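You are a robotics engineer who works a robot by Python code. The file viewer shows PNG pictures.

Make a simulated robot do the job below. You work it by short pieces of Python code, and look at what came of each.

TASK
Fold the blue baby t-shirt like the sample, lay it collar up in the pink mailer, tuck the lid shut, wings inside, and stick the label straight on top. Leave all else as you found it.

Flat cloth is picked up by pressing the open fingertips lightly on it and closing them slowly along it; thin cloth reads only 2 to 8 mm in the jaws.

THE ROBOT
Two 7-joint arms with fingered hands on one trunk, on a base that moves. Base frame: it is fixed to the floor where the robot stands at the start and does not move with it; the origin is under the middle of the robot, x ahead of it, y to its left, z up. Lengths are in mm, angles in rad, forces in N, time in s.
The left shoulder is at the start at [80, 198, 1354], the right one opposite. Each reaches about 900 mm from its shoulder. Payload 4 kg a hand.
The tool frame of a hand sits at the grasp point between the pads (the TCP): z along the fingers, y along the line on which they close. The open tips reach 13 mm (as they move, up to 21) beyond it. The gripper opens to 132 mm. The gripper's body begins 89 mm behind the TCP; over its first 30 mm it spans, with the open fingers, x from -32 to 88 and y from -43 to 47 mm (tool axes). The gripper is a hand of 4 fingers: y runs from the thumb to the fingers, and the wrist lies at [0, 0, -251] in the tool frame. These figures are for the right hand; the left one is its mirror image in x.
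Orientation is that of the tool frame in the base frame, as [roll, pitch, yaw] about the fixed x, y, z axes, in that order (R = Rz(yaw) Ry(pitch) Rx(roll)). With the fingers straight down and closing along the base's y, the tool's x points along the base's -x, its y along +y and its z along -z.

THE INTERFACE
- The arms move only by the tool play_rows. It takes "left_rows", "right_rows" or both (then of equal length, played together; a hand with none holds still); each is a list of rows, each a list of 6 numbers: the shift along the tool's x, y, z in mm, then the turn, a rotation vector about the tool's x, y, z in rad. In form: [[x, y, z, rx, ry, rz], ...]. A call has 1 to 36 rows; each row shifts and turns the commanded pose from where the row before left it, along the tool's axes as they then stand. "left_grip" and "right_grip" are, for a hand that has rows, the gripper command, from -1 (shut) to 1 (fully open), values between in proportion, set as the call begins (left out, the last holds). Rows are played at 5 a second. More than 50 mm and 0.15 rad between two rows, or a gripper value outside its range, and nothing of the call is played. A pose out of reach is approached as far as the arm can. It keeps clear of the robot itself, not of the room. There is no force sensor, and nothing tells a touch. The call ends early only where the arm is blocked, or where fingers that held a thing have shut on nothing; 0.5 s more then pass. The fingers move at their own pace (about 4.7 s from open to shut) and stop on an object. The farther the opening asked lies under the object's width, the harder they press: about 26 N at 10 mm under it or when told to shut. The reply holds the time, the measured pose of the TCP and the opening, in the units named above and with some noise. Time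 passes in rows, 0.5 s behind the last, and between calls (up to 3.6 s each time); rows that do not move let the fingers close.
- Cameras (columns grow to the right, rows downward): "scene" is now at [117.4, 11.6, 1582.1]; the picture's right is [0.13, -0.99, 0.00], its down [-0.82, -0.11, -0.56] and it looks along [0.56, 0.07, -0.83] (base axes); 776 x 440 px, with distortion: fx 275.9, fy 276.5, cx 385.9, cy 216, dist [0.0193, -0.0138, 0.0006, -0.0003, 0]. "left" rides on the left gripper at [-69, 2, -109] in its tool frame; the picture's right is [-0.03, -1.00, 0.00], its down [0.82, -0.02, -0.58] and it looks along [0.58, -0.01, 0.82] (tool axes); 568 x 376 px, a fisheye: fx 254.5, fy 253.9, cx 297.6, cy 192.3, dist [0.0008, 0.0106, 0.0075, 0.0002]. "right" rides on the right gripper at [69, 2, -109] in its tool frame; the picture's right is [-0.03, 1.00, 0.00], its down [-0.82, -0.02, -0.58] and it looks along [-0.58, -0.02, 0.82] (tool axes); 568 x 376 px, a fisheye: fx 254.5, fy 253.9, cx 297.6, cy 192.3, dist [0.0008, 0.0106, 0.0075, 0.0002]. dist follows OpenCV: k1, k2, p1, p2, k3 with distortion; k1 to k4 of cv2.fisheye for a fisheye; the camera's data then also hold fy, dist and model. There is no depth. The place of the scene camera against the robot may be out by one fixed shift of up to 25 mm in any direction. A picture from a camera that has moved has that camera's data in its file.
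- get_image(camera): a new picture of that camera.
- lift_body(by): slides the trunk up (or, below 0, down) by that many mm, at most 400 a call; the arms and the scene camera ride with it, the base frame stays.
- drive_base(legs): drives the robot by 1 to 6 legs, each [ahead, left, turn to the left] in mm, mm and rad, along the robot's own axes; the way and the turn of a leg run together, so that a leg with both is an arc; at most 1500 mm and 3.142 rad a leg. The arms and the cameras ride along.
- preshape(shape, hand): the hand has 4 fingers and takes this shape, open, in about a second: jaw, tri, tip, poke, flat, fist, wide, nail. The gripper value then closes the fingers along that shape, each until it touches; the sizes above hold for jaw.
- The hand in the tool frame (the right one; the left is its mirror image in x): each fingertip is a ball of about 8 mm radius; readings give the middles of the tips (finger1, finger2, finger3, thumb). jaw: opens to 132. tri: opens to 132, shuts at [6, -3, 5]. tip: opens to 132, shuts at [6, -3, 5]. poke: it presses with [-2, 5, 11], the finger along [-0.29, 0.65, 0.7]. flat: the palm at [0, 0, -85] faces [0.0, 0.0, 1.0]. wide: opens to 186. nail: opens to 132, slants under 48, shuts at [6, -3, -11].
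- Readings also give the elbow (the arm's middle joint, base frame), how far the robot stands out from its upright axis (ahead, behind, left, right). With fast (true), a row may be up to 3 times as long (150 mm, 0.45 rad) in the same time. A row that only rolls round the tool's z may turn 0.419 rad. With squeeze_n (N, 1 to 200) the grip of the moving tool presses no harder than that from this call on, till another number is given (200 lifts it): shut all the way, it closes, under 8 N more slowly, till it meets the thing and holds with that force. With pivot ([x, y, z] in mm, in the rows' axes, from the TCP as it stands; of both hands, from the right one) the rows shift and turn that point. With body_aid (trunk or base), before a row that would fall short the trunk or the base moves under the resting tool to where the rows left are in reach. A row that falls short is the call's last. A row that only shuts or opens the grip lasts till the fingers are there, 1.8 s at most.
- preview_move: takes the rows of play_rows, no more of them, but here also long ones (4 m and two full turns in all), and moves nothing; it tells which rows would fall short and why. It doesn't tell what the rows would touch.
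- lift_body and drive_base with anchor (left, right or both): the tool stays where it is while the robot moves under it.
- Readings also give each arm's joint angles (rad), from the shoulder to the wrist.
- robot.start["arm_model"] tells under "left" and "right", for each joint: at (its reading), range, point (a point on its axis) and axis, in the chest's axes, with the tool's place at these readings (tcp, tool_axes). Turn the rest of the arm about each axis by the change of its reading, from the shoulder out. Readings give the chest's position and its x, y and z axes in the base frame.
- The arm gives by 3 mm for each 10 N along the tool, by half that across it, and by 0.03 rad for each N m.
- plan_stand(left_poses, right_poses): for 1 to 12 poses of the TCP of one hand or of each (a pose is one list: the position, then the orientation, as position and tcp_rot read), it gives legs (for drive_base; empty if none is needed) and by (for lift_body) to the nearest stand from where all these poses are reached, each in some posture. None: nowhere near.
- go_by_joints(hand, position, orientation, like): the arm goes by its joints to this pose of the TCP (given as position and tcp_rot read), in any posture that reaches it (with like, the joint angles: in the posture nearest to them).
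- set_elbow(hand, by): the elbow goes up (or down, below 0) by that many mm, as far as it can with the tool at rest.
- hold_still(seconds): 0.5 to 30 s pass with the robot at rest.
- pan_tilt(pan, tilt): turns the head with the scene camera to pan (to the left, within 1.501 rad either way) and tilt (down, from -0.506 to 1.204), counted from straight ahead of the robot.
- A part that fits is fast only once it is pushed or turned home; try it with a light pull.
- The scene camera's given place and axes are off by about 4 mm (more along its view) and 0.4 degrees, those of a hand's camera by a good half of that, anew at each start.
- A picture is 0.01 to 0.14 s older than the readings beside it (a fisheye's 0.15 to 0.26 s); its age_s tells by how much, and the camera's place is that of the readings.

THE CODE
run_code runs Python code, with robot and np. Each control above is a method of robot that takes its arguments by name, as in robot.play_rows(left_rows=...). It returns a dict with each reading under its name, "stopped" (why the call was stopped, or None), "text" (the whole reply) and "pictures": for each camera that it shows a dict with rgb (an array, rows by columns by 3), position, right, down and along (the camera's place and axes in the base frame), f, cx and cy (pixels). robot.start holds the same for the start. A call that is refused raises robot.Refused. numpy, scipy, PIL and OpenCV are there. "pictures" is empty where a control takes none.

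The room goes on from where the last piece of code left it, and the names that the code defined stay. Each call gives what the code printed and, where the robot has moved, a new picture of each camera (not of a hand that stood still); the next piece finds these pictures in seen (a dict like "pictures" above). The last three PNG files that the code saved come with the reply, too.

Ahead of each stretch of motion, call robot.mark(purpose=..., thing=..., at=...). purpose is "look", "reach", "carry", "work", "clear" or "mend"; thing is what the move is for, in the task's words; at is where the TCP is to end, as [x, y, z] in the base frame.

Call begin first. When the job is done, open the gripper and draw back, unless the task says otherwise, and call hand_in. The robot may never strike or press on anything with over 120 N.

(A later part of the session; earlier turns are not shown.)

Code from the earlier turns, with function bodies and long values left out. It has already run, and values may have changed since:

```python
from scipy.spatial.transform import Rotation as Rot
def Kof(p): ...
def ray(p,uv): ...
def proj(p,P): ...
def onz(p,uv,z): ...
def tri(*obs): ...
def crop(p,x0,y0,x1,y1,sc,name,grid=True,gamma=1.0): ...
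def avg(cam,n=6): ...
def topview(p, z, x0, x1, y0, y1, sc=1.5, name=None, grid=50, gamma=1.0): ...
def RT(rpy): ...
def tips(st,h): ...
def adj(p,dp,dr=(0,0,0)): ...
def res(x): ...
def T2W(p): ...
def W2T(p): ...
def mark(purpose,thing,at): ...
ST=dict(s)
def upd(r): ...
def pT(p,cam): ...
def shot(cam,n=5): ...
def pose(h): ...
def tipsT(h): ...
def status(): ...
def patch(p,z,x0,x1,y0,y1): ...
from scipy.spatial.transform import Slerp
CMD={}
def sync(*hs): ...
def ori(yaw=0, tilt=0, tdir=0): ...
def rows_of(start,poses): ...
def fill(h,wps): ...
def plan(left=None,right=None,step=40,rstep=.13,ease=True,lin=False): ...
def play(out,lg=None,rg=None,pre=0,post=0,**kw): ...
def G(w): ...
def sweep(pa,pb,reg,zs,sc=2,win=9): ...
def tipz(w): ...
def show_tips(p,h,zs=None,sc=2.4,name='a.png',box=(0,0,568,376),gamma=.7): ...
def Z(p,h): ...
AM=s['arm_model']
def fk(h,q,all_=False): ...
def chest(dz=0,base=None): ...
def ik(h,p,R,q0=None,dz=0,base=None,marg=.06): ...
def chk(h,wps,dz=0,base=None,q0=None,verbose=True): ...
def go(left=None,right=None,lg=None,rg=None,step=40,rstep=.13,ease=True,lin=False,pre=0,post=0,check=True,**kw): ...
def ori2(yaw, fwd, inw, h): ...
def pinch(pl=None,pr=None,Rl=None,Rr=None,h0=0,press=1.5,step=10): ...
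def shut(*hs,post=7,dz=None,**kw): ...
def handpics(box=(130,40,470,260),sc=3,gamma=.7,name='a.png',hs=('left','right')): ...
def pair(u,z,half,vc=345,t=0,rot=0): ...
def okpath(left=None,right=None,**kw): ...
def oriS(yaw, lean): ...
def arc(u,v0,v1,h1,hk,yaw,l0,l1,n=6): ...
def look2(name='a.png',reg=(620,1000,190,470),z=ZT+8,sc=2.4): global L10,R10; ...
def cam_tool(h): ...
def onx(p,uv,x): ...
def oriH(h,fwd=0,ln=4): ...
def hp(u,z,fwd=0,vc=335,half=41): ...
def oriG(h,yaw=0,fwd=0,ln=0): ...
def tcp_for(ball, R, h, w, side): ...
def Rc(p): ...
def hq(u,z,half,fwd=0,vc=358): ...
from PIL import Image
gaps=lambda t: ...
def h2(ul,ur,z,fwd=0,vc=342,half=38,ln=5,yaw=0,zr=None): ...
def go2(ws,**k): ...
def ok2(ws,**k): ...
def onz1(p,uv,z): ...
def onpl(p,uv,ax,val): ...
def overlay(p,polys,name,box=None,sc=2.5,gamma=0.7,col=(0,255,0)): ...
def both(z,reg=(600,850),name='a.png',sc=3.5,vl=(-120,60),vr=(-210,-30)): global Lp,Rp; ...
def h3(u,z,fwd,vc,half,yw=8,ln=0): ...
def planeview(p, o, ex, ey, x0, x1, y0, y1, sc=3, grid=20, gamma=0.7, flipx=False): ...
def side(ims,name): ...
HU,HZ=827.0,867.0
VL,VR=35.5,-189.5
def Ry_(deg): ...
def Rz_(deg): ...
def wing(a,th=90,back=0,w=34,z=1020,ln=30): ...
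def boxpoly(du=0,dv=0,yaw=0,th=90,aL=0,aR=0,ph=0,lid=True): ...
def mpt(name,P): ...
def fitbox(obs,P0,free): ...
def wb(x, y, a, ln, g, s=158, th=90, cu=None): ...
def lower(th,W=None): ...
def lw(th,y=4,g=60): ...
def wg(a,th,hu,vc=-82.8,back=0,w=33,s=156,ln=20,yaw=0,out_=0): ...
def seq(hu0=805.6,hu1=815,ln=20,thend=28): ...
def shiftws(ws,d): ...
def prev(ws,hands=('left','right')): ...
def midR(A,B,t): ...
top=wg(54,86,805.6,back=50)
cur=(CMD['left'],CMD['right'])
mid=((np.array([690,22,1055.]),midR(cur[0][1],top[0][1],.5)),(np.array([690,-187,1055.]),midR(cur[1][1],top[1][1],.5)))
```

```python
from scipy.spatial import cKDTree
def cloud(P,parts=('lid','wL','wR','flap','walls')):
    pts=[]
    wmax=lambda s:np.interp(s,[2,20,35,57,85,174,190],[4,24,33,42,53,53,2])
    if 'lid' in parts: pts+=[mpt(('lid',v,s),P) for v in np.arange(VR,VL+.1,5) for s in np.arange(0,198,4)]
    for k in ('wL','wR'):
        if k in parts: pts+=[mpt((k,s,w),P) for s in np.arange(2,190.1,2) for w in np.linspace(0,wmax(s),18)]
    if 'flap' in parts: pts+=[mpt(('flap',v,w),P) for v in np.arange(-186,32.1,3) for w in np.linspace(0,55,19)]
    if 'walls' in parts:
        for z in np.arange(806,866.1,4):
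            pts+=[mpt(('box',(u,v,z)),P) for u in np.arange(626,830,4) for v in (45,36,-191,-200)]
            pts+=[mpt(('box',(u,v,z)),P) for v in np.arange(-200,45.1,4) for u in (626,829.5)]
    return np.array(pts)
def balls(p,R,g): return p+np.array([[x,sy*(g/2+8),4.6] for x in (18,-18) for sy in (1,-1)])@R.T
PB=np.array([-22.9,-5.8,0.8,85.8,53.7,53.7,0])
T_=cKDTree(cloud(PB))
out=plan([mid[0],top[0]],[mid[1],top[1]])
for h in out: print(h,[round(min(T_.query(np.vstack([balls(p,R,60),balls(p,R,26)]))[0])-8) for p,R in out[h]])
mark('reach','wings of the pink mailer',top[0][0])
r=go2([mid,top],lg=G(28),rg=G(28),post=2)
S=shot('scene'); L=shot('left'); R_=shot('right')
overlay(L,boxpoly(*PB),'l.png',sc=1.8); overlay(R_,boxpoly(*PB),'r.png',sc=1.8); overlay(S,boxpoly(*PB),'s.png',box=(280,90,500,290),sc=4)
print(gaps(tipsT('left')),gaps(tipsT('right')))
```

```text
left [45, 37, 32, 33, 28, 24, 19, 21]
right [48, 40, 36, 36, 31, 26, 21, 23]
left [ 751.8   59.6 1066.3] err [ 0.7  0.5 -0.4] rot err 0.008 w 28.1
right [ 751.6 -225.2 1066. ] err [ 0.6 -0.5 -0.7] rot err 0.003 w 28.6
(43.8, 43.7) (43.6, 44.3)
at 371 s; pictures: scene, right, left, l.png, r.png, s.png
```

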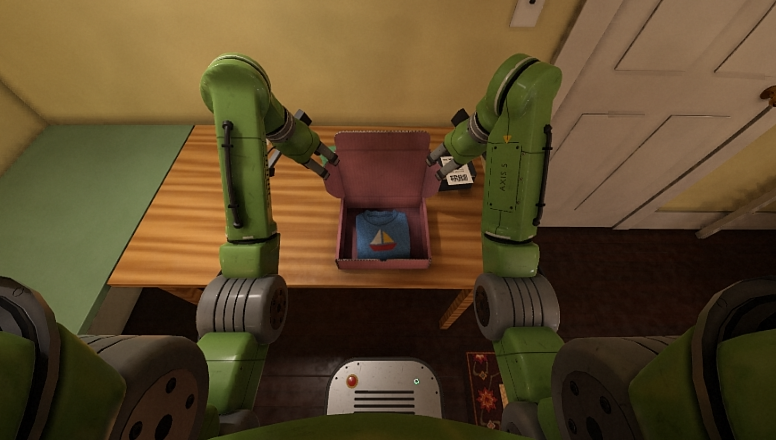

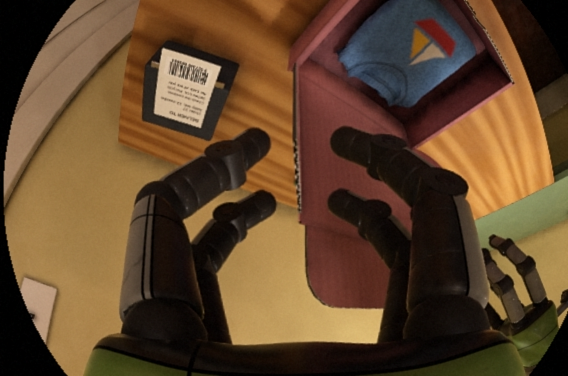

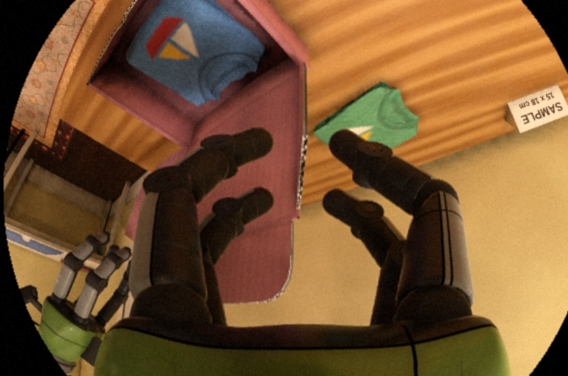

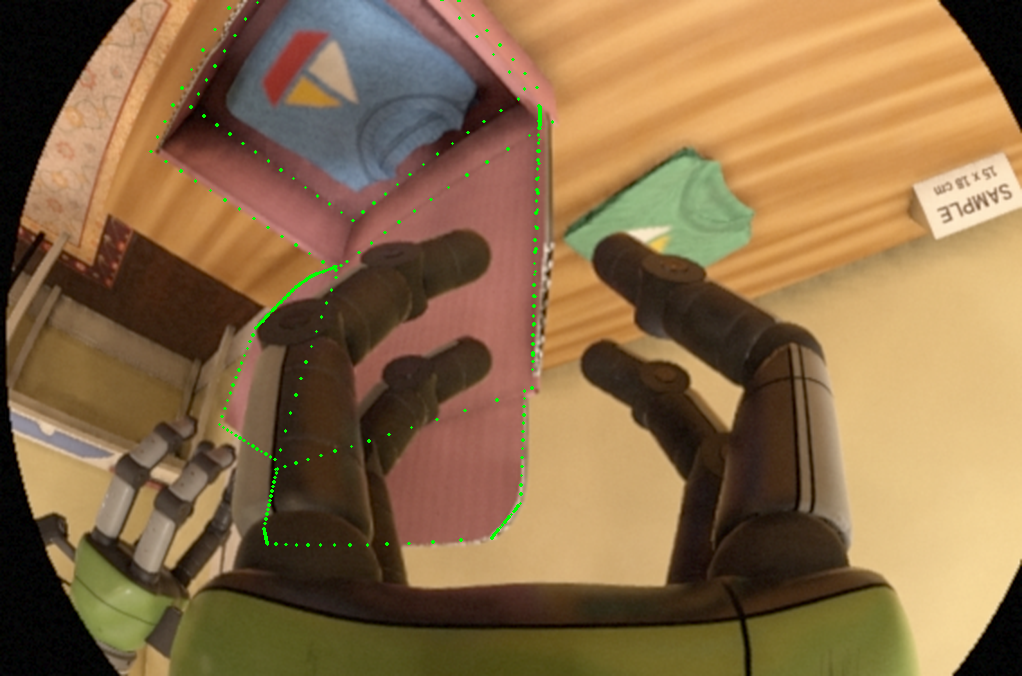

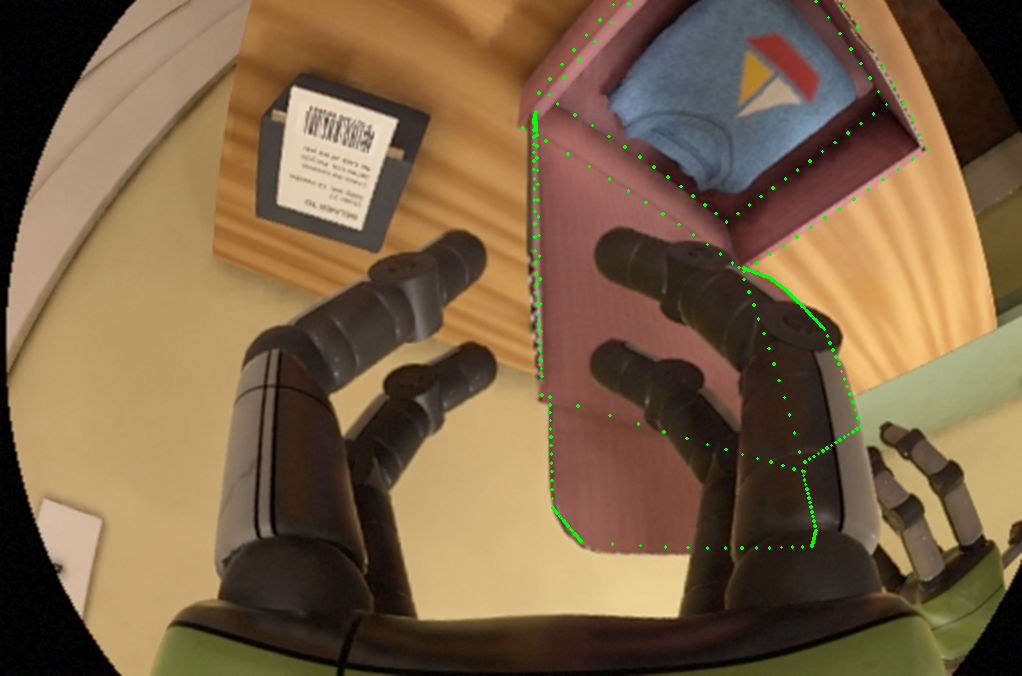

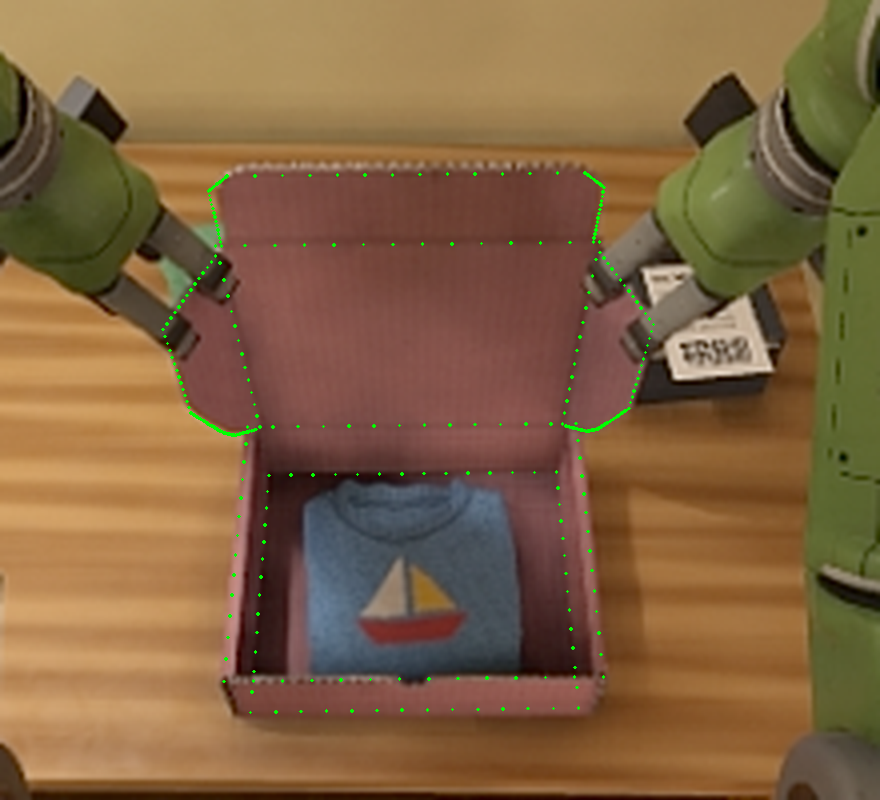

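```python
ims=[]
for p in (L,R_):
    ims.append(Image.fromarray(crop(p,260,50,340,240,5,None,gamma=.7)))
side(ims,'a.png')
for h,p,k in (('left',L,'wL'),('right',R_,'wR')):
    for s,w in ((2,4),(35,33),(85,53),(174,53),(190,2)):
        print(h,s,w,np.round(proj(p,mpt((k,s,w),PB)[None]),1).tolist())
    print('tips',np.round(proj(p,tipsT(h)),1).tolist())
```

```text
left 2 4 [[299.5, 68.9]]
left 35 33 [[299.6, 59.1]]
left 85 53 [[299.2, 63.0]]
left 174 53 [[296.7, 133.0]]
left 190 2 [[295.4, 204.9]]
tips [[256.6, 142.5], [259.4, 201.2], [336.1, 201.4], [345.0, 143.6]]
right 2 4 [[297.6, 72.6]]
right 35 33 [[296.7, 63.3]]
right 85 53 [[296.0, 68.0]]
right 174 53 [[296.9, 138.9]]
right 190 2 [[300.5, 208.6]]
tips [[340.0, 141.8], [337.2, 201.1], [259.5, 202.5], [251.6, 143.4]]
at 371 s; pictures: a.png
```

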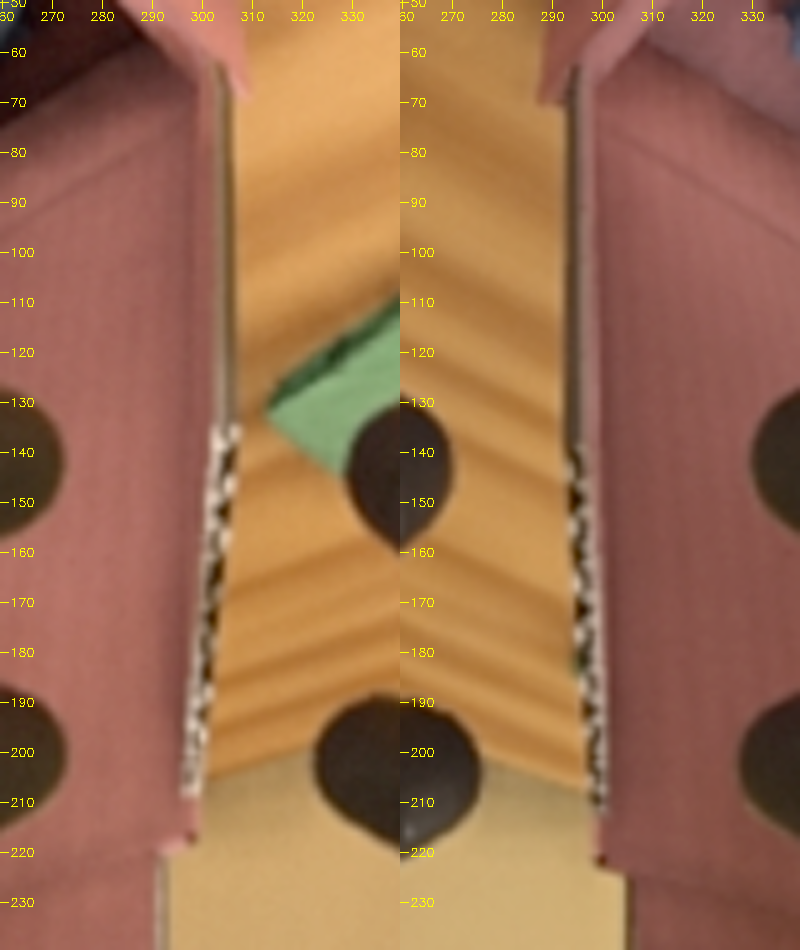

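```python
def wg2(a,th,hu,vc=-82.8,back=0,w=32.5,s=156,ln=20,yaw=0.2,oL=0.3,oR=0.8):
    A=wg(a,th,hu,vc,back,w,s,ln,yaw,oL); B=wg(a,th,hu,vc,back,w,s,ln,yaw,oR)
    return (A[0],B[1])
g0=wg2(52,86,806.2)
mark('reach','wings of the pink mailer',g0[0][0])
r=go2([g0],lg=G(16),rg=G(16),step=16,post=1)
L=shot('left',3); R_=shot('right',3)
side([Image.fromarray(crop(p,220,60,380,280,3.5,None,gamma=.7)) for p in (L,R_)],'a.png')
print(gaps(tipsT('left')),gaps(tipsT('right')))
```

```text
left [ 769.6   50.1 1021. ] err [0.3 0.2 0.2] rot err 0.006 w 15.4
right [ 770.5 -216.2 1020.6] err [ 0.3  0.  -0.2] rot err 0.006 w 16.7
(31.8, 32.2) (31.1, 32.2)
at 373 s; pictures: scene, right, left, a.png
```

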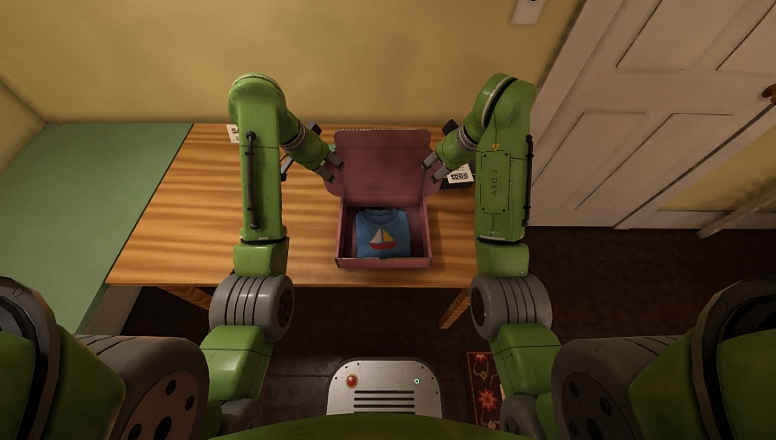

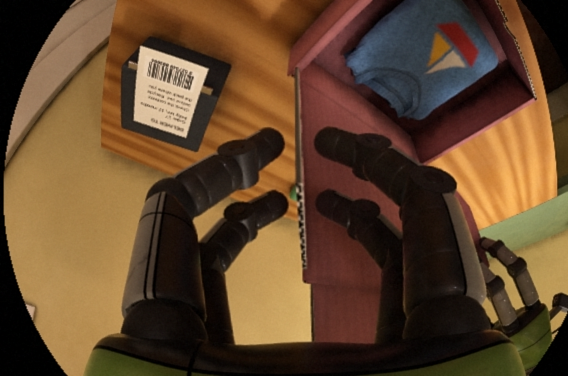

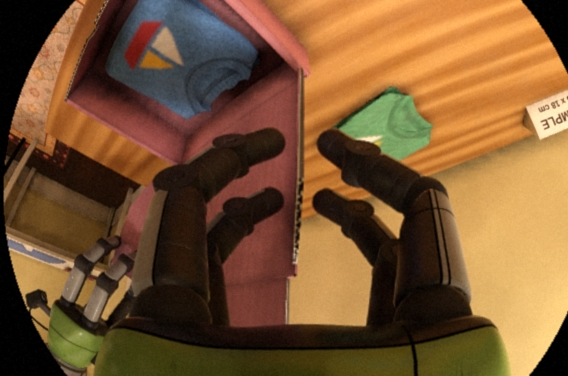

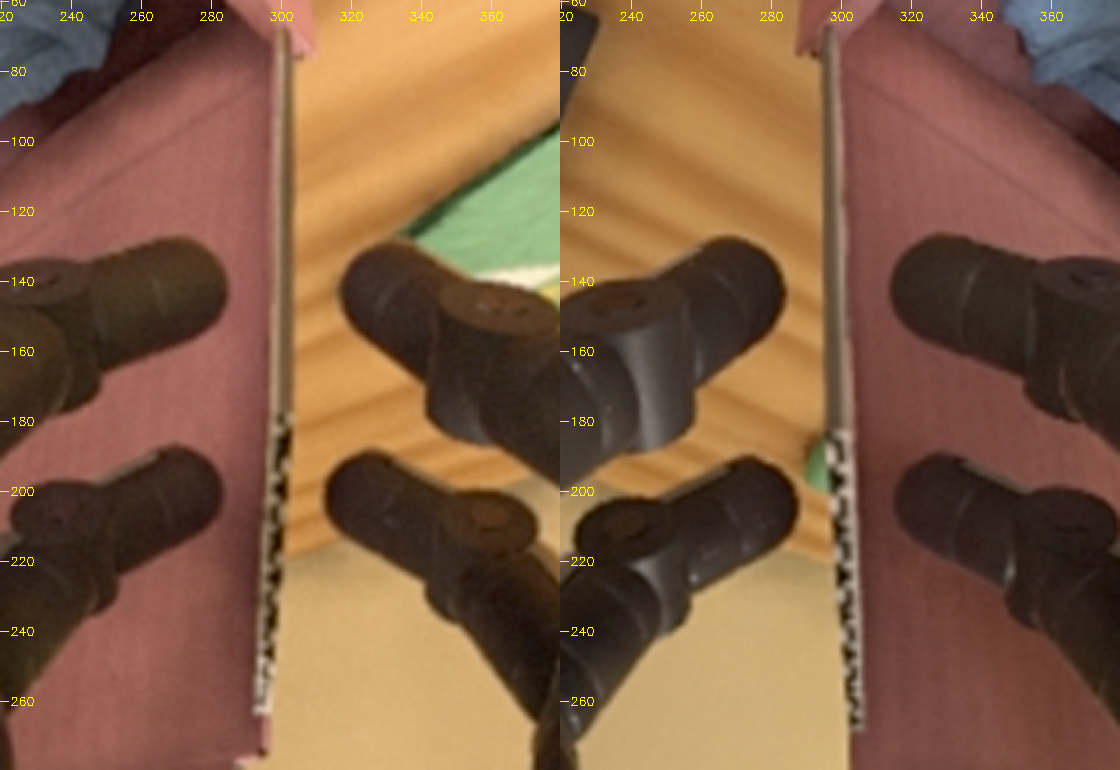

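```python
mark('work','wings of the pink mailer',g0[0][0])
r=play({'left':[CMD['left']]*4,'right':[CMD['right']]*4},lg=-1,rg=-1,squeeze_n=16)
print(r['text'][:300])
for h in ('left','right'): print(h,np.round(ST[h+'_fingertips'],1).tolist(),gaps(tipsT(h)))
```

```text
left [ 770.    49.7 1020.6] err [ 0.7 -0.2 -0.2] rot err 0.006 w 0.0
right [ 770.9 -216.1 1020.1] err [ 0.7  0.2 -0.7] rot err 0.005 w 0.5
time: 375.0
left_position: [771.0, -29.7, 1020.6]
left_tcp_rot: [-3.101, -0.403, -0.777]
left_width: 0.0
left_shape: jaw
left_fingertips: [[-18.1, 7.1, 4.7], [18.1, 6.8, 5.0], [17.6, -6.1, 5.1], [-18.2, -5.9, 4.8]]
left_joint angles: [-0.023, -0.204, 1.323, 1.15, 1.171, -2.457, -1.15]
left_elbow: [4
left [[-18.1, 7.1, 4.7], [18.1, 6.8, 5.0], [17.6, -6.1, 5.1], [-18.2, -5.9, 4.8]] (13.0, 12.9)
right [[18.4, 6.7, 3.9], [-18.0, 7.6, 4.6], [-17.4, -6.8, 5.2], [17.0, -6.9, 3.3]] (13.7, 14.4)
at 375 s; pictures: scene, right, left
```

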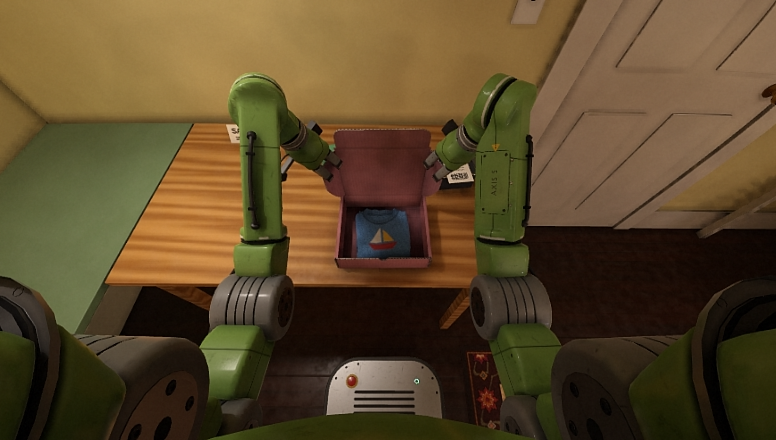

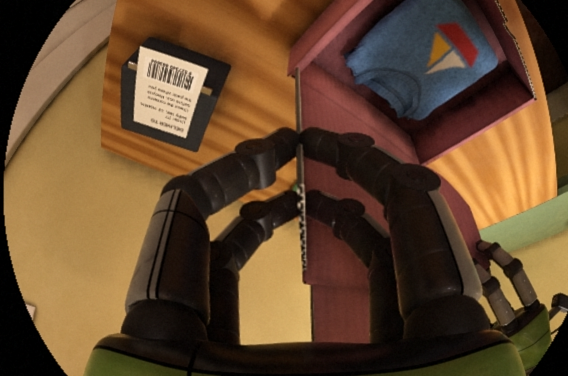

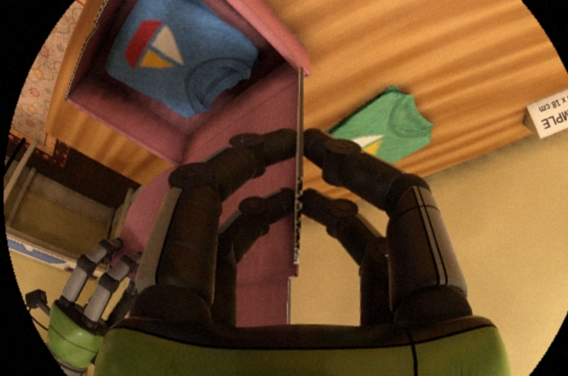

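```python
HUc=806.5
ws=[]
for t in np.linspace(0,1,9)[1:]:
    k=min(1,t/0.8)
    ws.append(wg2(52+42*k,86-24*t**1.4,HUc,oL=0.3-0.6*k,oR=0.8-0.8*k))
mark('work','lid and wings of the pink mailer',ws[-1][0][0])
r=go2(ws,step=12,rstep=.075)
S=shot('scene'); L=shot('left'); R_=shot('right')
PB=np.array([-22.9,-5.8,0.3,62,93,93,0])
overlay(L,boxpoly(*PB),'l.png',sc=1.8); overlay(R_,boxpoly(*PB),'r.png',sc=1.8); overlay(S,boxpoly(*PB),'s.png',box=(280,90,500,290),sc=4)
for h in ('left','right'): print(h,np.round(ST[h+'_fingertips'],1).tolist(),gaps(tipsT(h)))
```

```text
left [703.7  27.1 989.6] err [-0.5  0.3  0.1] rot err 0.003 w 0.0
right [ 704.9 -193.3  988.8] err [-0.1  0.  -0.7] rot err 0.003 w 0.8
left [[-17.9, 6.9, 4.1], [17.8, 7.3, 6.3], [17.6, -6.1, 5.1], [-18.2, -5.9, 4.8]] (12.8, 13.5)
right [[18.4, 6.7, 3.9], [-18.0, 7.6, 4.6], [-17.4, -6.8, 5.2], [17.0, -6.9, 3.3]] (13.7, 14.4)
at 378 s; pictures: scene, right, left, l.png, r.png, s.png
```

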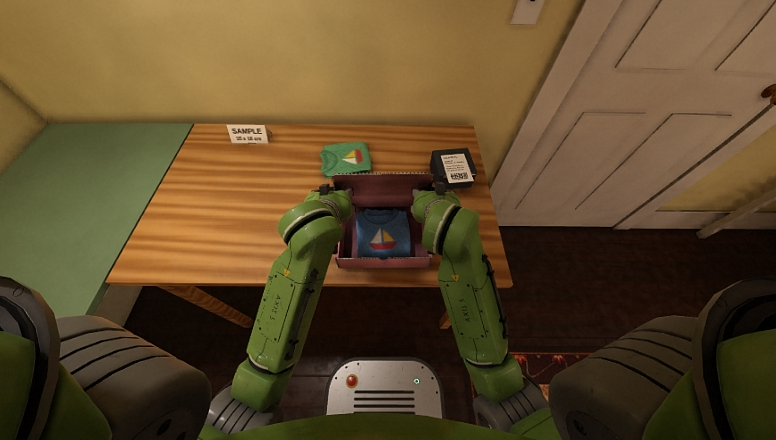

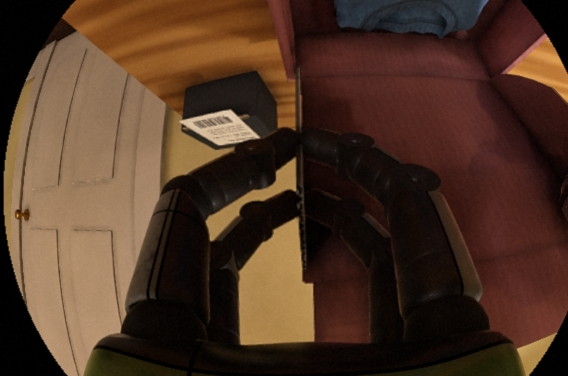

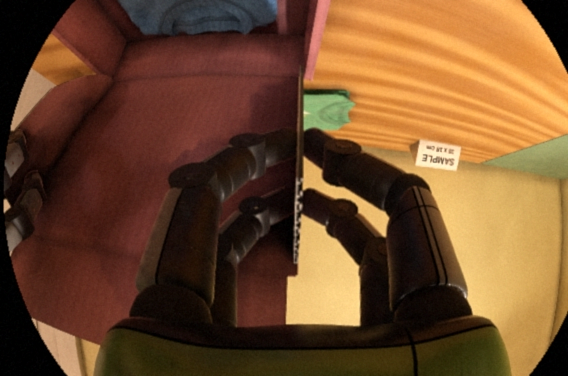

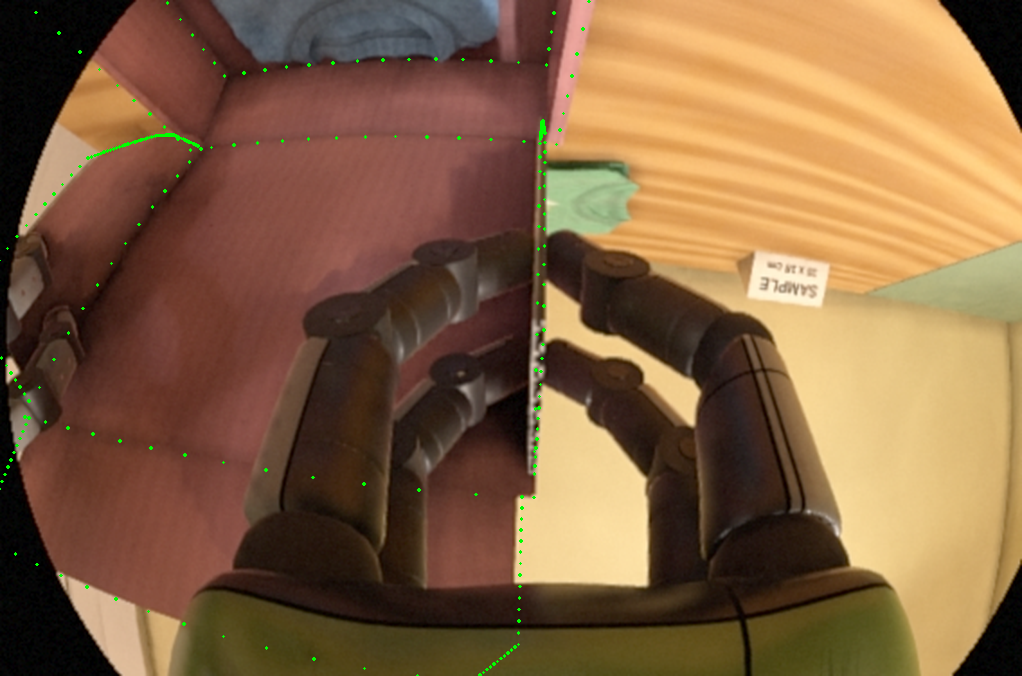

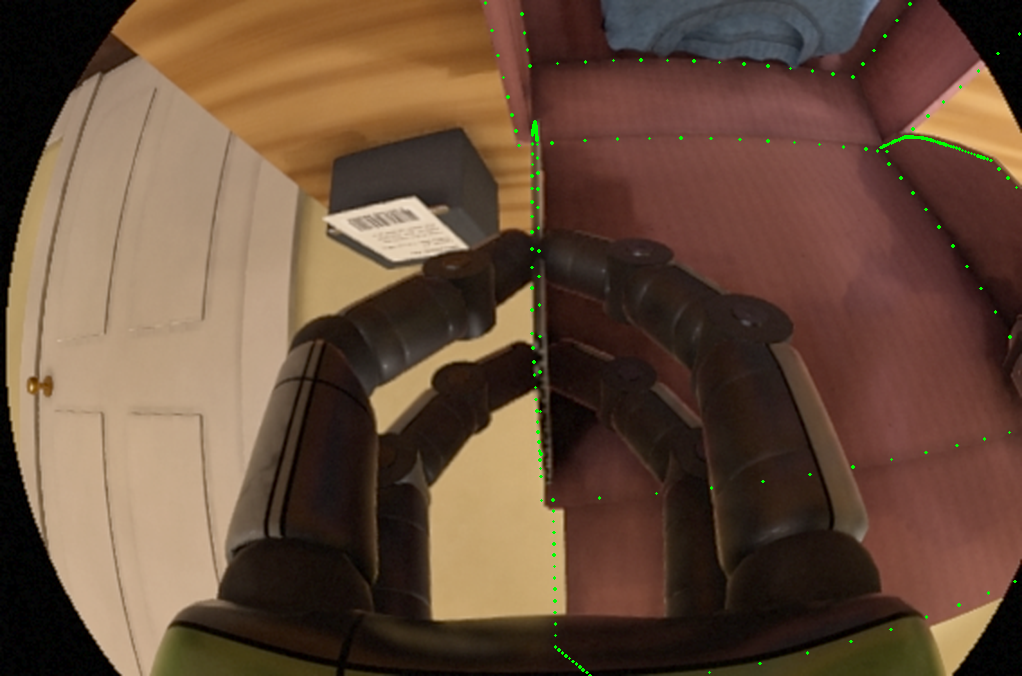

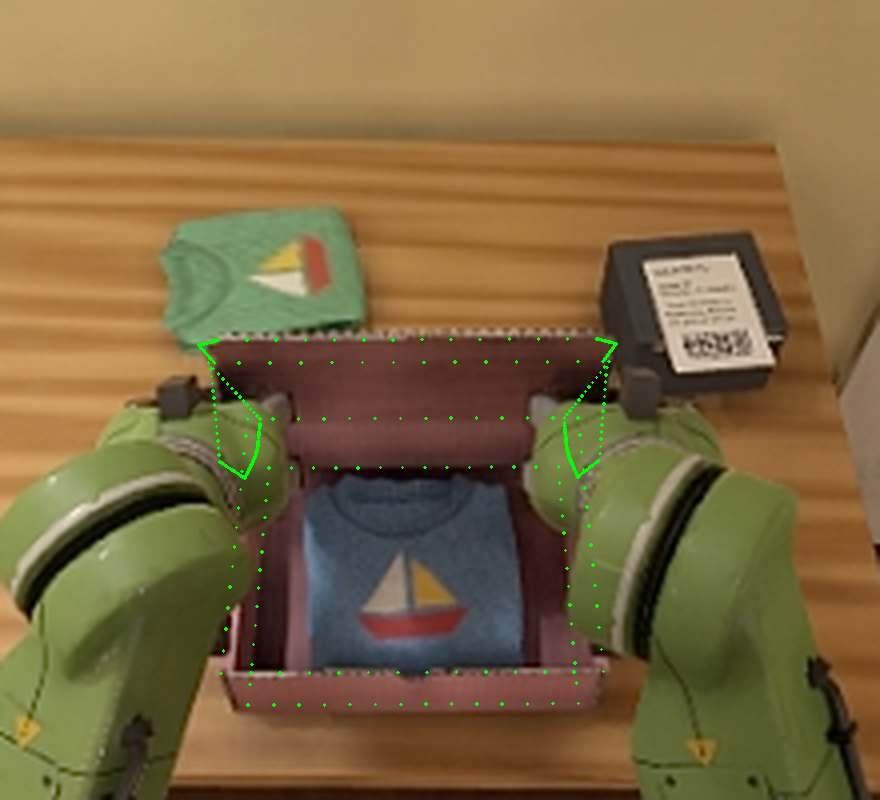

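```python
ws=[wg2(94,th,HUc,oL=-0.3,oR=0) for th in np.linspace(62,28,9)[1:]]
mark('work','lid of the pink mailer',ws[-1][0][0])
r=go2(ws,step=10,rstep=.06)
S=shot('scene'); L=shot('left'); R_=shot('right')
PB=np.array([-22.4,-5.8,0.3,28,93,93,0])
overlay(L,boxpoly(*PB),'l.png',sc=1.8,gamma=.55); overlay(R_,boxpoly(*PB),'r.png',sc=1.8,gamma=.55); overlay(S,boxpoly(*PB),'s.png',box=(280,110,500,310),sc=4)
status()
for h in ('left','right'): print(h,np.round(ST[h+'_fingertips'],1).tolist(),gaps(tipsT(h)))
```

```text
left [651.4  26.7 911.6] err [-1.8  0.1 -0. ] rot err 0.006 w 0.0
right [ 653.4 -192.8  910.5] err [-0.5  0.7 -1.1] rot err 0.005 w 0.8
left [651.4  26.7 911.6] x [0.14, 0.06, 0.99] z [0.99, 0.03, -0.14] w 0.0 jaw q [-0.71, -0.75, 0.27, 1.99, -1.2, -0.86, 0.22]
right [ 653.4 -192.8  910.5] x [-0.14, 0.07, -0.99] z [0.99, -0.02, -0.14] w 0.8 jaw q [-0.72, -0.66, 0.13, 2.06, 1.51, 0.86, 2.89]
base [213.1 -85.7] -0.002 chest z 1291.1 t 380.6
left [[-17.9, 6.9, 4.1], [18.3, 7.5, 4.5], [17.6, -6.1, 5.1], [-18.2, -5.9, 4.8]] (12.8, 13.6)
right [[18.4, 6.7, 3.9], [-18.1, 6.0, 4.7], [-17.4, -6.8, 5.2], [17.0, -6.9, 3.3]] (13.7, 12.8)
at 381 s; pictures: scene, right, left, l.png, r.png, s.png
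```

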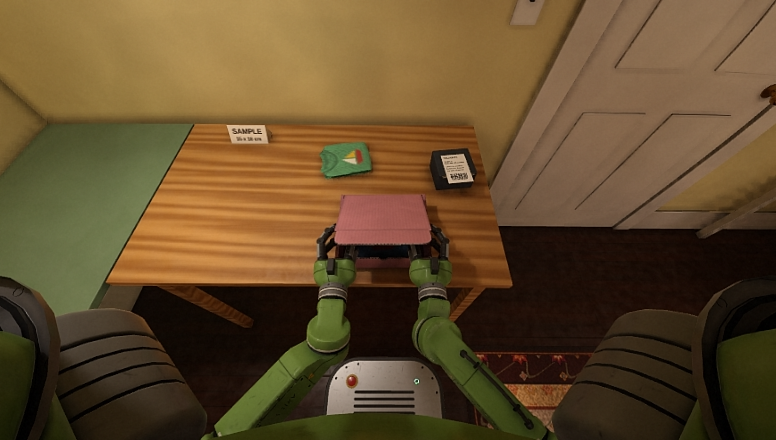

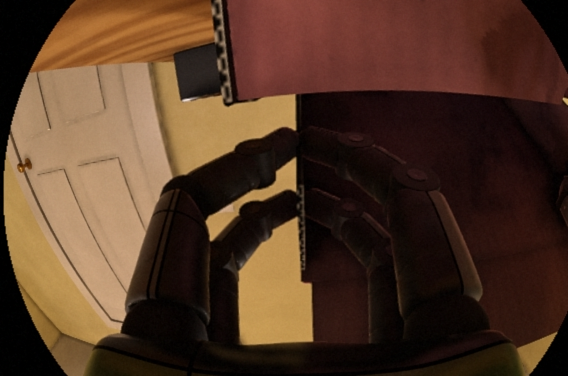

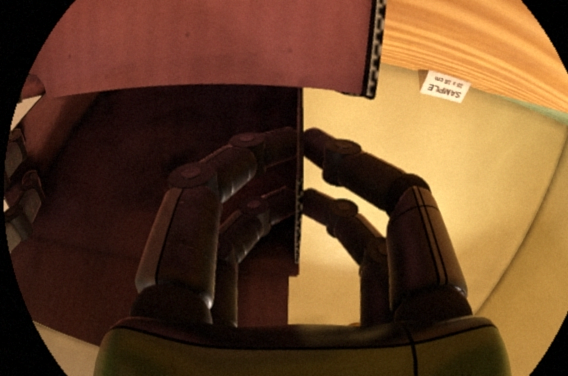

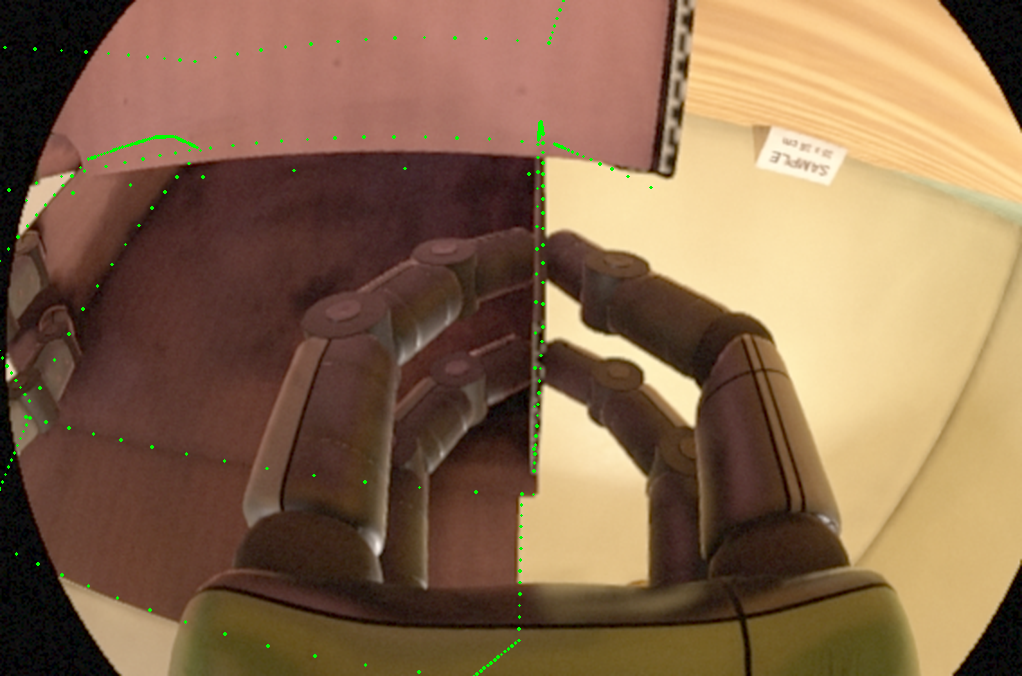

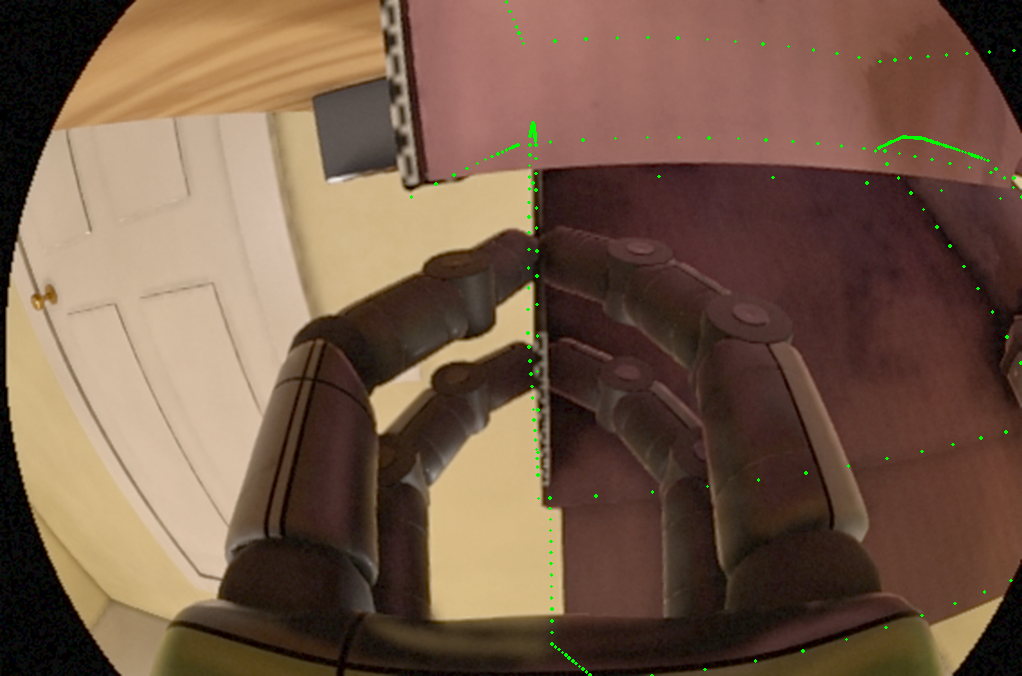

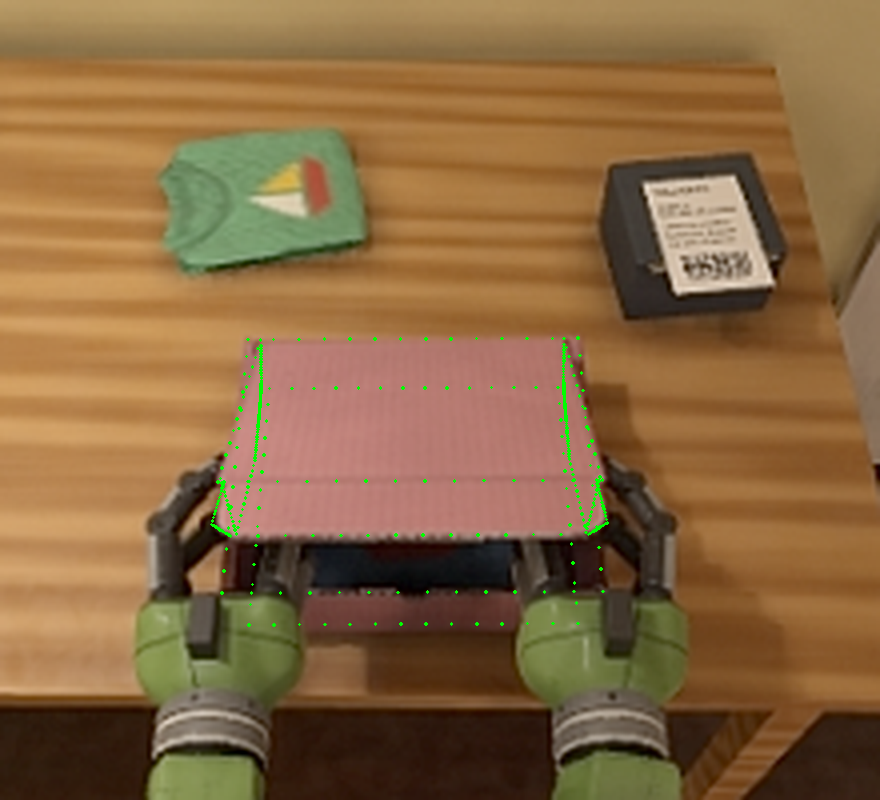

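```python
def handcloud(h,p,R,g):
    sx=1 if h=='right' else -1
    pts=[];rad=[]
    yb=g/2+8; yk=45+(g/132)*24
    for x in (18,-18):
        for sy in (1,-1):
            ch=[(yb,4.6,8),((yb+yk)/2+3*(1-g/132),-14,10),(yk,-38,11.5),((yk+25)/2+4,-65,11),(25,-89,12)]
            for a,b in zip(ch[:-1],ch[1:]):
                for t in np.linspace(0,1,5):
                    pts.append([x,sy*(a[0]+(b[0]-a[0])*t),a[1]+(b[1]-a[1])*t]); rad.append(a[2]+(b[2]-a[2])*t)
    for z in (-105,-130,-155): 
        for y in (-25,0,25):
            for x in (-12,12): pts.append([x,y,z]); rad.append(22)
    for z in (-180,-215,-251): pts.append([0,0,z]); rad.append(42)
    for x in (45,60,72): 
        for z in (-105,-120): pts.append([sx*x,0,z]); rad.append(17)
    return np.array(p)+np.array(pts)@R.T,np.array(rad)
DISP=np.array([[u,v,z] for u in np.arange(838,1010,6) for v in np.arange(-385,-250,6) for z in (880,860,840)])
def clr(h,poses,g,T):
    o=[]
    for i,(p,R) in enumerate(poses):
        P,r=handcloud(h,p,R,g[i] if hasattr(g,'__len__') else g); o.append(int(round((T.query(P)[0]-r).min())))
    return o
HU=806.1; VC=-82.8
def lidpt(th,s,h=0,hu=None):
    hu=HU if hu is None else hu
    t=np.radians(th); return np.array([hu-s*np.cos(t)+h*np.sin(t),HZ+s*np.sin(t)+h*np.cos(t)])
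def Hpose(th,g=112,lam=14,gap=1.0,bu=None,bz=856,vc=None,back=0):
    bu=HU+1+8+0.5 if bu is None else bu; vc=VC if vc is None else vc
    B=np.array([bu,bz]); D=g+16
    ss=np.linspace(40,150,1101); d=[np.linalg.norm(lidpt(th,s,9.5+gap)-B) for s in ss]; s=ss[np.argmin(np.abs(np.array(d)-D))]
    N=lidpt(th,s,9.5+gap); psi=np.degrees(np.arctan2(N[1]-B[1],B[0]-N[0]))
    R=oriH('right',-psi,lam)
    bl=balls(np.zeros(3),R,g); far=bl[np.argsort(-bl[:,0])[:2]]; lo=far[np.argmin(far[:,2])]
    p=np.array([B[0]-lo[0],vc-far[:,1].mean(),B[1]-lo[2]])
    return (p-back*R[:,2],R),s,psi
(hpz,hR),s,psi=Hpose(28); print(hpz,np.round(hR,2).tolist(),s,psi); print(balls(hpz,hR,112).round(1))
for lam in (5,14,25,35):
    (p_,R__),_,_=Hpose(28,lam=lam)
    q0=[-0.02,-0.26,1.53,1.06,2.31,2.58,0.03]
    print(lam,chk('right',[(p_-40*R__[:,2],R__),(p_,R__),Hpose(12,lam=lam)[0]],q0=q0)[0])
print(ST['right_elbow'] if 'right_elbow' in ST else [k for k in ST])
```

```text
[768.3 -83.9 900. ] [[-0.14, -0.82, -0.56], [-0.97, 0.0, 0.24], [-0.2, 0.57, -0.79]] 113.5 35.06769450076207
[[ 710.8 -100.3  929.5]
 [ 815.6 -100.3  856. ]
 [ 715.8  -65.3  936.7]
 [ 820.6  -65.3  863.1]]
right [789.6 -86.7 930.4] err 26 0.04 [-0.26, 1.41, -0.32, 0.37, 2.34, 2.6, -0.73]
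right [766.8 -83.2 897.8] err 17 0.03 [-0.28, 1.36, -0.32, 0.35, 2.44, 2.48, -0.63]
right [757.9 -83.2 884.3] err 6 0.00 [-0.31, 1.07, -0.39, 1.06, 2.12, 2.8, -0.84]
5 False
right [790.6 -93.6 931.8] err 16 0.03 [-0.2, 1.46, -0.39, 0.34, 2.58, 2.46, -0.63]
right [768.3 -83.9 900. ] err 8 0.03 [-0.22, 1.45, -0.39, 0.24, 2.71, 2.28, -0.52]
right [758.8 -83.9 886.8] err 21 0.09 [-0.25, 1.52, -0.39, 0.09, 2.8, 1.95, -0.4]
14 False
right [ 790.8 -101.6  932.1] err 7 0.02 [-0.12, 1.18, -0.09, 0.4, 2.65, 2.59, -0.69]
right [770.  -84.7 902.4] err 0 0.00 [-0.15, 1.24, -0.21, 0.35, 2.78, 2.4, -0.59]
right [759.9 -84.7 889.6] err 0 0.00 [-0.17, 0.69, 0.08, 1.04, 2.52, 2.73, -0.73]
25 False
right [ 790.1 -108.4  931.1] err 1 0.00 [-0.05, 1.18, -0.21, 0.51, 2.8, 2.57, -0.68]
right [771.3 -85.4 904.3] err 2 0.00 [-0.09, 1.04, -0.21, 0.71, 2.8, 2.6, -0.64]
right [760.7 -85.4 891.8] err 0 0.00 [-0.1, 0.73, -0.12, 1.2, 2.77, 2.62, -0.63]
35 False
[135.0, -402.0, 996.0]
at 381 s; pictures: none, as the robot has not moved
```

```python
from scipy.optimize import brentq
def Hpose(th,g=112,lam=35,gam=0,gap=1.0,bu=None,bz=856,bv=None,back=0,h='left'):
    bu=HU+1+8+0.5 if bu is None else bu; bv=VC if bv is None else bv
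    B=np.array([bu,bv,bz]); t=np.radians(th); nrm=np.array([np.sin(t),0,np.cos(t)])
    def mk(psi):
        R=Rz_(gam)@oriH(h,-psi,lam)
        bl=balls(np.zeros(3),R,g); far=bl[np.argsort(-bl@R[:,1]*np.sign(R[0,1]))[:2]]; lo=far[np.argmin(far[:,2])]
        p=B-lo; near=[b for b in bl+p if b[0]<bu-40]
        return p,R,min((b-np.array([HU,0,HZ]))@nrm for b in near)
    psi=brentq(lambda a:mk(a)[2]-9.5-gap,-5,55); p,R,_=mk(psi)
    return (p-back*R[:,2],R)
PB=np.array([-22.4,-5.8,0.3,28,92,92,0]); T_=cKDTree(cloud(PB))
q0=[-0.02,-0.2,1.32,1.15,1.17,-2.45,-1.15]
for lam in (20,30,40):
  for gam in (0,15,30):
    A=Hpose(28,lam=lam,gam=gam,back=35);B=Hpose(28,lam=lam,gam=gam);C=Hpose(12,lam=lam,gam=gam)
    q=q0;o=[]
    for w in (A,B,C):
        q,a,b=ik('left',w[0],w[1],q); o.append((round(a),np.round(q,1).tolist()))
    P,rr=handcloud('left',*B,112); d=T_.query(P)[0]-rr
    print(lam,gam,'z',B[1][:,2].round(2).tolist(),o[0],o[1][0],o[2][0],'cam clr',d[-6:].min().round(),'balls',balls(*B,112).round().tolist())
```

```text
20 0 z [-0.54, -0.34, -0.77] (12, [-0.2, 1.3, -0.1, 0.3, 1.5, -2.5, -1.8]) 6 0 cam clr 70.0 balls [[718.0, -117.0, 940.0], [823.0, -117.0, 866.0], [711.0, -83.0, 930.0], [816.0, -83.0, 856.0]]
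20 15 z [-0.42, -0.47, -0.78] (0, [-0.1, 0.9, 0.3, 0.3, 1.5, -2.4, -1.6]) 0 0 cam clr 58.0 balls [[729.0, -141.0, 938.0], [831.0, -114.0, 866.0], [713.0, -110.0, 928.0], [816.0, -83.0, 856.0]]
20 30 z [-0.26, -0.55, -0.8] (0, [-0.1, 0.6, 0.7, 0.4, 1.5, -2.3, -1.4]) 0 0 cam clr 47.0 balls [[744.0, -163.0, 934.0], [838.0, -109.0, 866.0], [722.0, -137.0, 924.0], [816.0, -83.0, 856.0]]
30 0 z [-0.5, -0.5, -0.71] (2, [-0.1, 1.3, -0.2, 0.3, 1.5, -2.4, -1.9]) 0 0 cam clr 53.0 balls [[721.0, -114.0, 944.0], [826.0, -114.0, 871.0], [711.0, -83.0, 930.0], [816.0, -83.0, 856.0]]
30 15 z [-0.34, -0.61, -0.72] (0, [-0.1, 0.7, 0.6, 0.3, 1.6, -2.4, -1.6]) 0 0 cam clr 40.0 balls [[731.0, -138.0, 943.0], [833.0, -110.0, 871.0], [713.0, -110.0, 928.0], [816.0, -83.0, 856.0]]
30 30 z [-0.15, -0.66, -0.73] (0, [-0.1, 0.3, 0.8, 0.6, 1.6, -2.2, -1.5]) 0 0 cam clr 27.0 balls [[745.0, -159.0, 939.0], [839.0, -105.0, 871.0], [722.0, -137.0, 924.0], [816.0, -83.0, 856.0]]
40 0 z [-0.44, -0.64, -0.63] (0, [-0.0, 1.0, 0.2, 0.3, 1.7, -2.4, -1.9]) 0 0 cam clr 35.0 balls [[724.0, -110.0, 948.0], [829.0, -110.0, 875.0], [711.0, -83.0, 930.0], [816.0, -83.0, 856.0]]
40 15 z [-0.25, -0.73, -0.63] (0, [-0.0, 0.5, 0.7, 0.4, 1.7, -2.3, -1.7]) 0 0 cam clr 21.0 balls [[733.0, -133.0, 947.0], [835.0, -106.0, 875.0], [713.0, -110.0, 928.0], [816.0, -83.0, 856.0]]
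40 30 z [-0.03, -0.76, -0.65] (0, [-0.0, 0.2, 0.9, 0.7, 1.6, -2.1, -1.5]) 0 0 cam clr 7.0 balls [[746.0, -155.0, 943.0], [840.0, -101.0, 876.0], [722.0, -137.0, 924.0], [816.0, -83.0, 856.0]]
at 381 s; pictures: none, as the robot has not moved
```

```python
print([ (k,ST[k]) for k in ST if 'stand' in k or 'out' in k or 'base' in k or 'chest' in k])
sync()
pL,RL=CMD['left']
def Hpath(lam=30,gam=22):
    A=Hpose(28,lam=lam,gam=gam,back=40);B=Hpose(28,lam=lam,gam=gam)
    w1=(pL-48*RL[:,2],RL)
    w2=(pL-72*RL[:,2]+np.array([0,45,6]),RL)
    R3=oriG('left',75,45,10)
    w3=(np.array([590,125,965.]),midR(RL,A[1],.18))
    w4=(np.array([660,95,1030.]),midR(RL,A[1],.5))
    w5=(np.array([745,-20,1010.]),midR(RL,A[1],.85))
    return [w1,w2,w3,w4,w5,A,B]
ws=Hpath()
out=plan(left=ws[:-1])['left']; print(len(out))
print(clr('left',out,np.linspace(20,112,len(out)),T_)); print(clr('left',out,20,T_)); print(clr('left',out,112,T_))
print(okpath(left=ws)[1][:600])
chk('left',ws)
```

```text
[('stands out', [460.0, 280.0, 370.0, 370.0]), ('chest position', [204.6, -107.1, 1291.1]), ('chest axes', [[0.9948, -0.1023, -0.0002], [0.1023, 0.9948, -0.0001], [0.0003, 0.0, 1.0]]), ("left joints allow a turn about the tool's z of", [3.491, -2.793]), ("right joints allow a turn about the tool's z of", [0.0, -6.109]), ('left hand out of reach, approached as far as the arm can', 'row 13 (row 13: joint 3, 6 at its end (1 is at the shoulder); short by 6.0 mm and 0.017 rad)')]
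18
[8, 23, 28, 33, 49, 53, 51, 50, 55, 58, 57, 60, 66, 71, 71, 56, 31, 19]
[8, 23, 29, 37, 54, 60, 59, 60, 65, 70, 66, 64, 67, 71, 72, 59, 36, 23]
[11, 20, 21, 15, 27, 31, 29, 29, 39, 47, 52, 59, 65, 71, 71, 56, 31, 19]
left hand would fall short: row 4, 5, 6, 7, 8, 9, 10, 11, 12, 13, 14, 15, 16, 17, 18 (row 4: the arm would meet the robot's body; short by 7.0 mm and 0.035 rad; another posture of the arm reaches the last pose; with body_aid the robot looks for a place from which the rows are in reach)
left fingertips at the last pose, as now bent (base frame): [[747.0, -184.0, 896.0], [765.0, -211.0, 911.0], [775.0, -208.0, 903.0], [757.0, -181.0, 888.0]]
left [603.9  25.2 918.5] err 0 0.00 [-0.99, -0.84, 0.25, 2.06, -1.13, -1.19, 0.4]
left [580.2  69.5 928. ] err 0 0.00 [-0.92, -0.98, 0.21, 2.17, -1.22, -1.1, 0.47]
left [590. 125. 965.] err 0 0.00 [0.78, -0.87, 0.14, 2.47, 1.46, -1.31, -2.33]
left [ 660.   95. 1030.] err 0 0.00 [0.5, -0.44, 0.74, 2.07, 1.75, -2.32, -1.24]
left [ 745.  -20. 1010.] err 0 0.00 [0.08, 0.09, 0.89, 1.15, 2.03, -2.74, -0.91]
left [787.9 -86.8 931. ] err 0 0.00 [-0.07, 0.62, 0.33, 0.83, 1.77, -2.51, -1.31]
left [ 777.7 -112.5  902.1] err 0 0.00 [-0.11, 0.6, 0.26, 0.88, 1.67, -2.38, -1.4]
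at 381 s; pictures: scene
```

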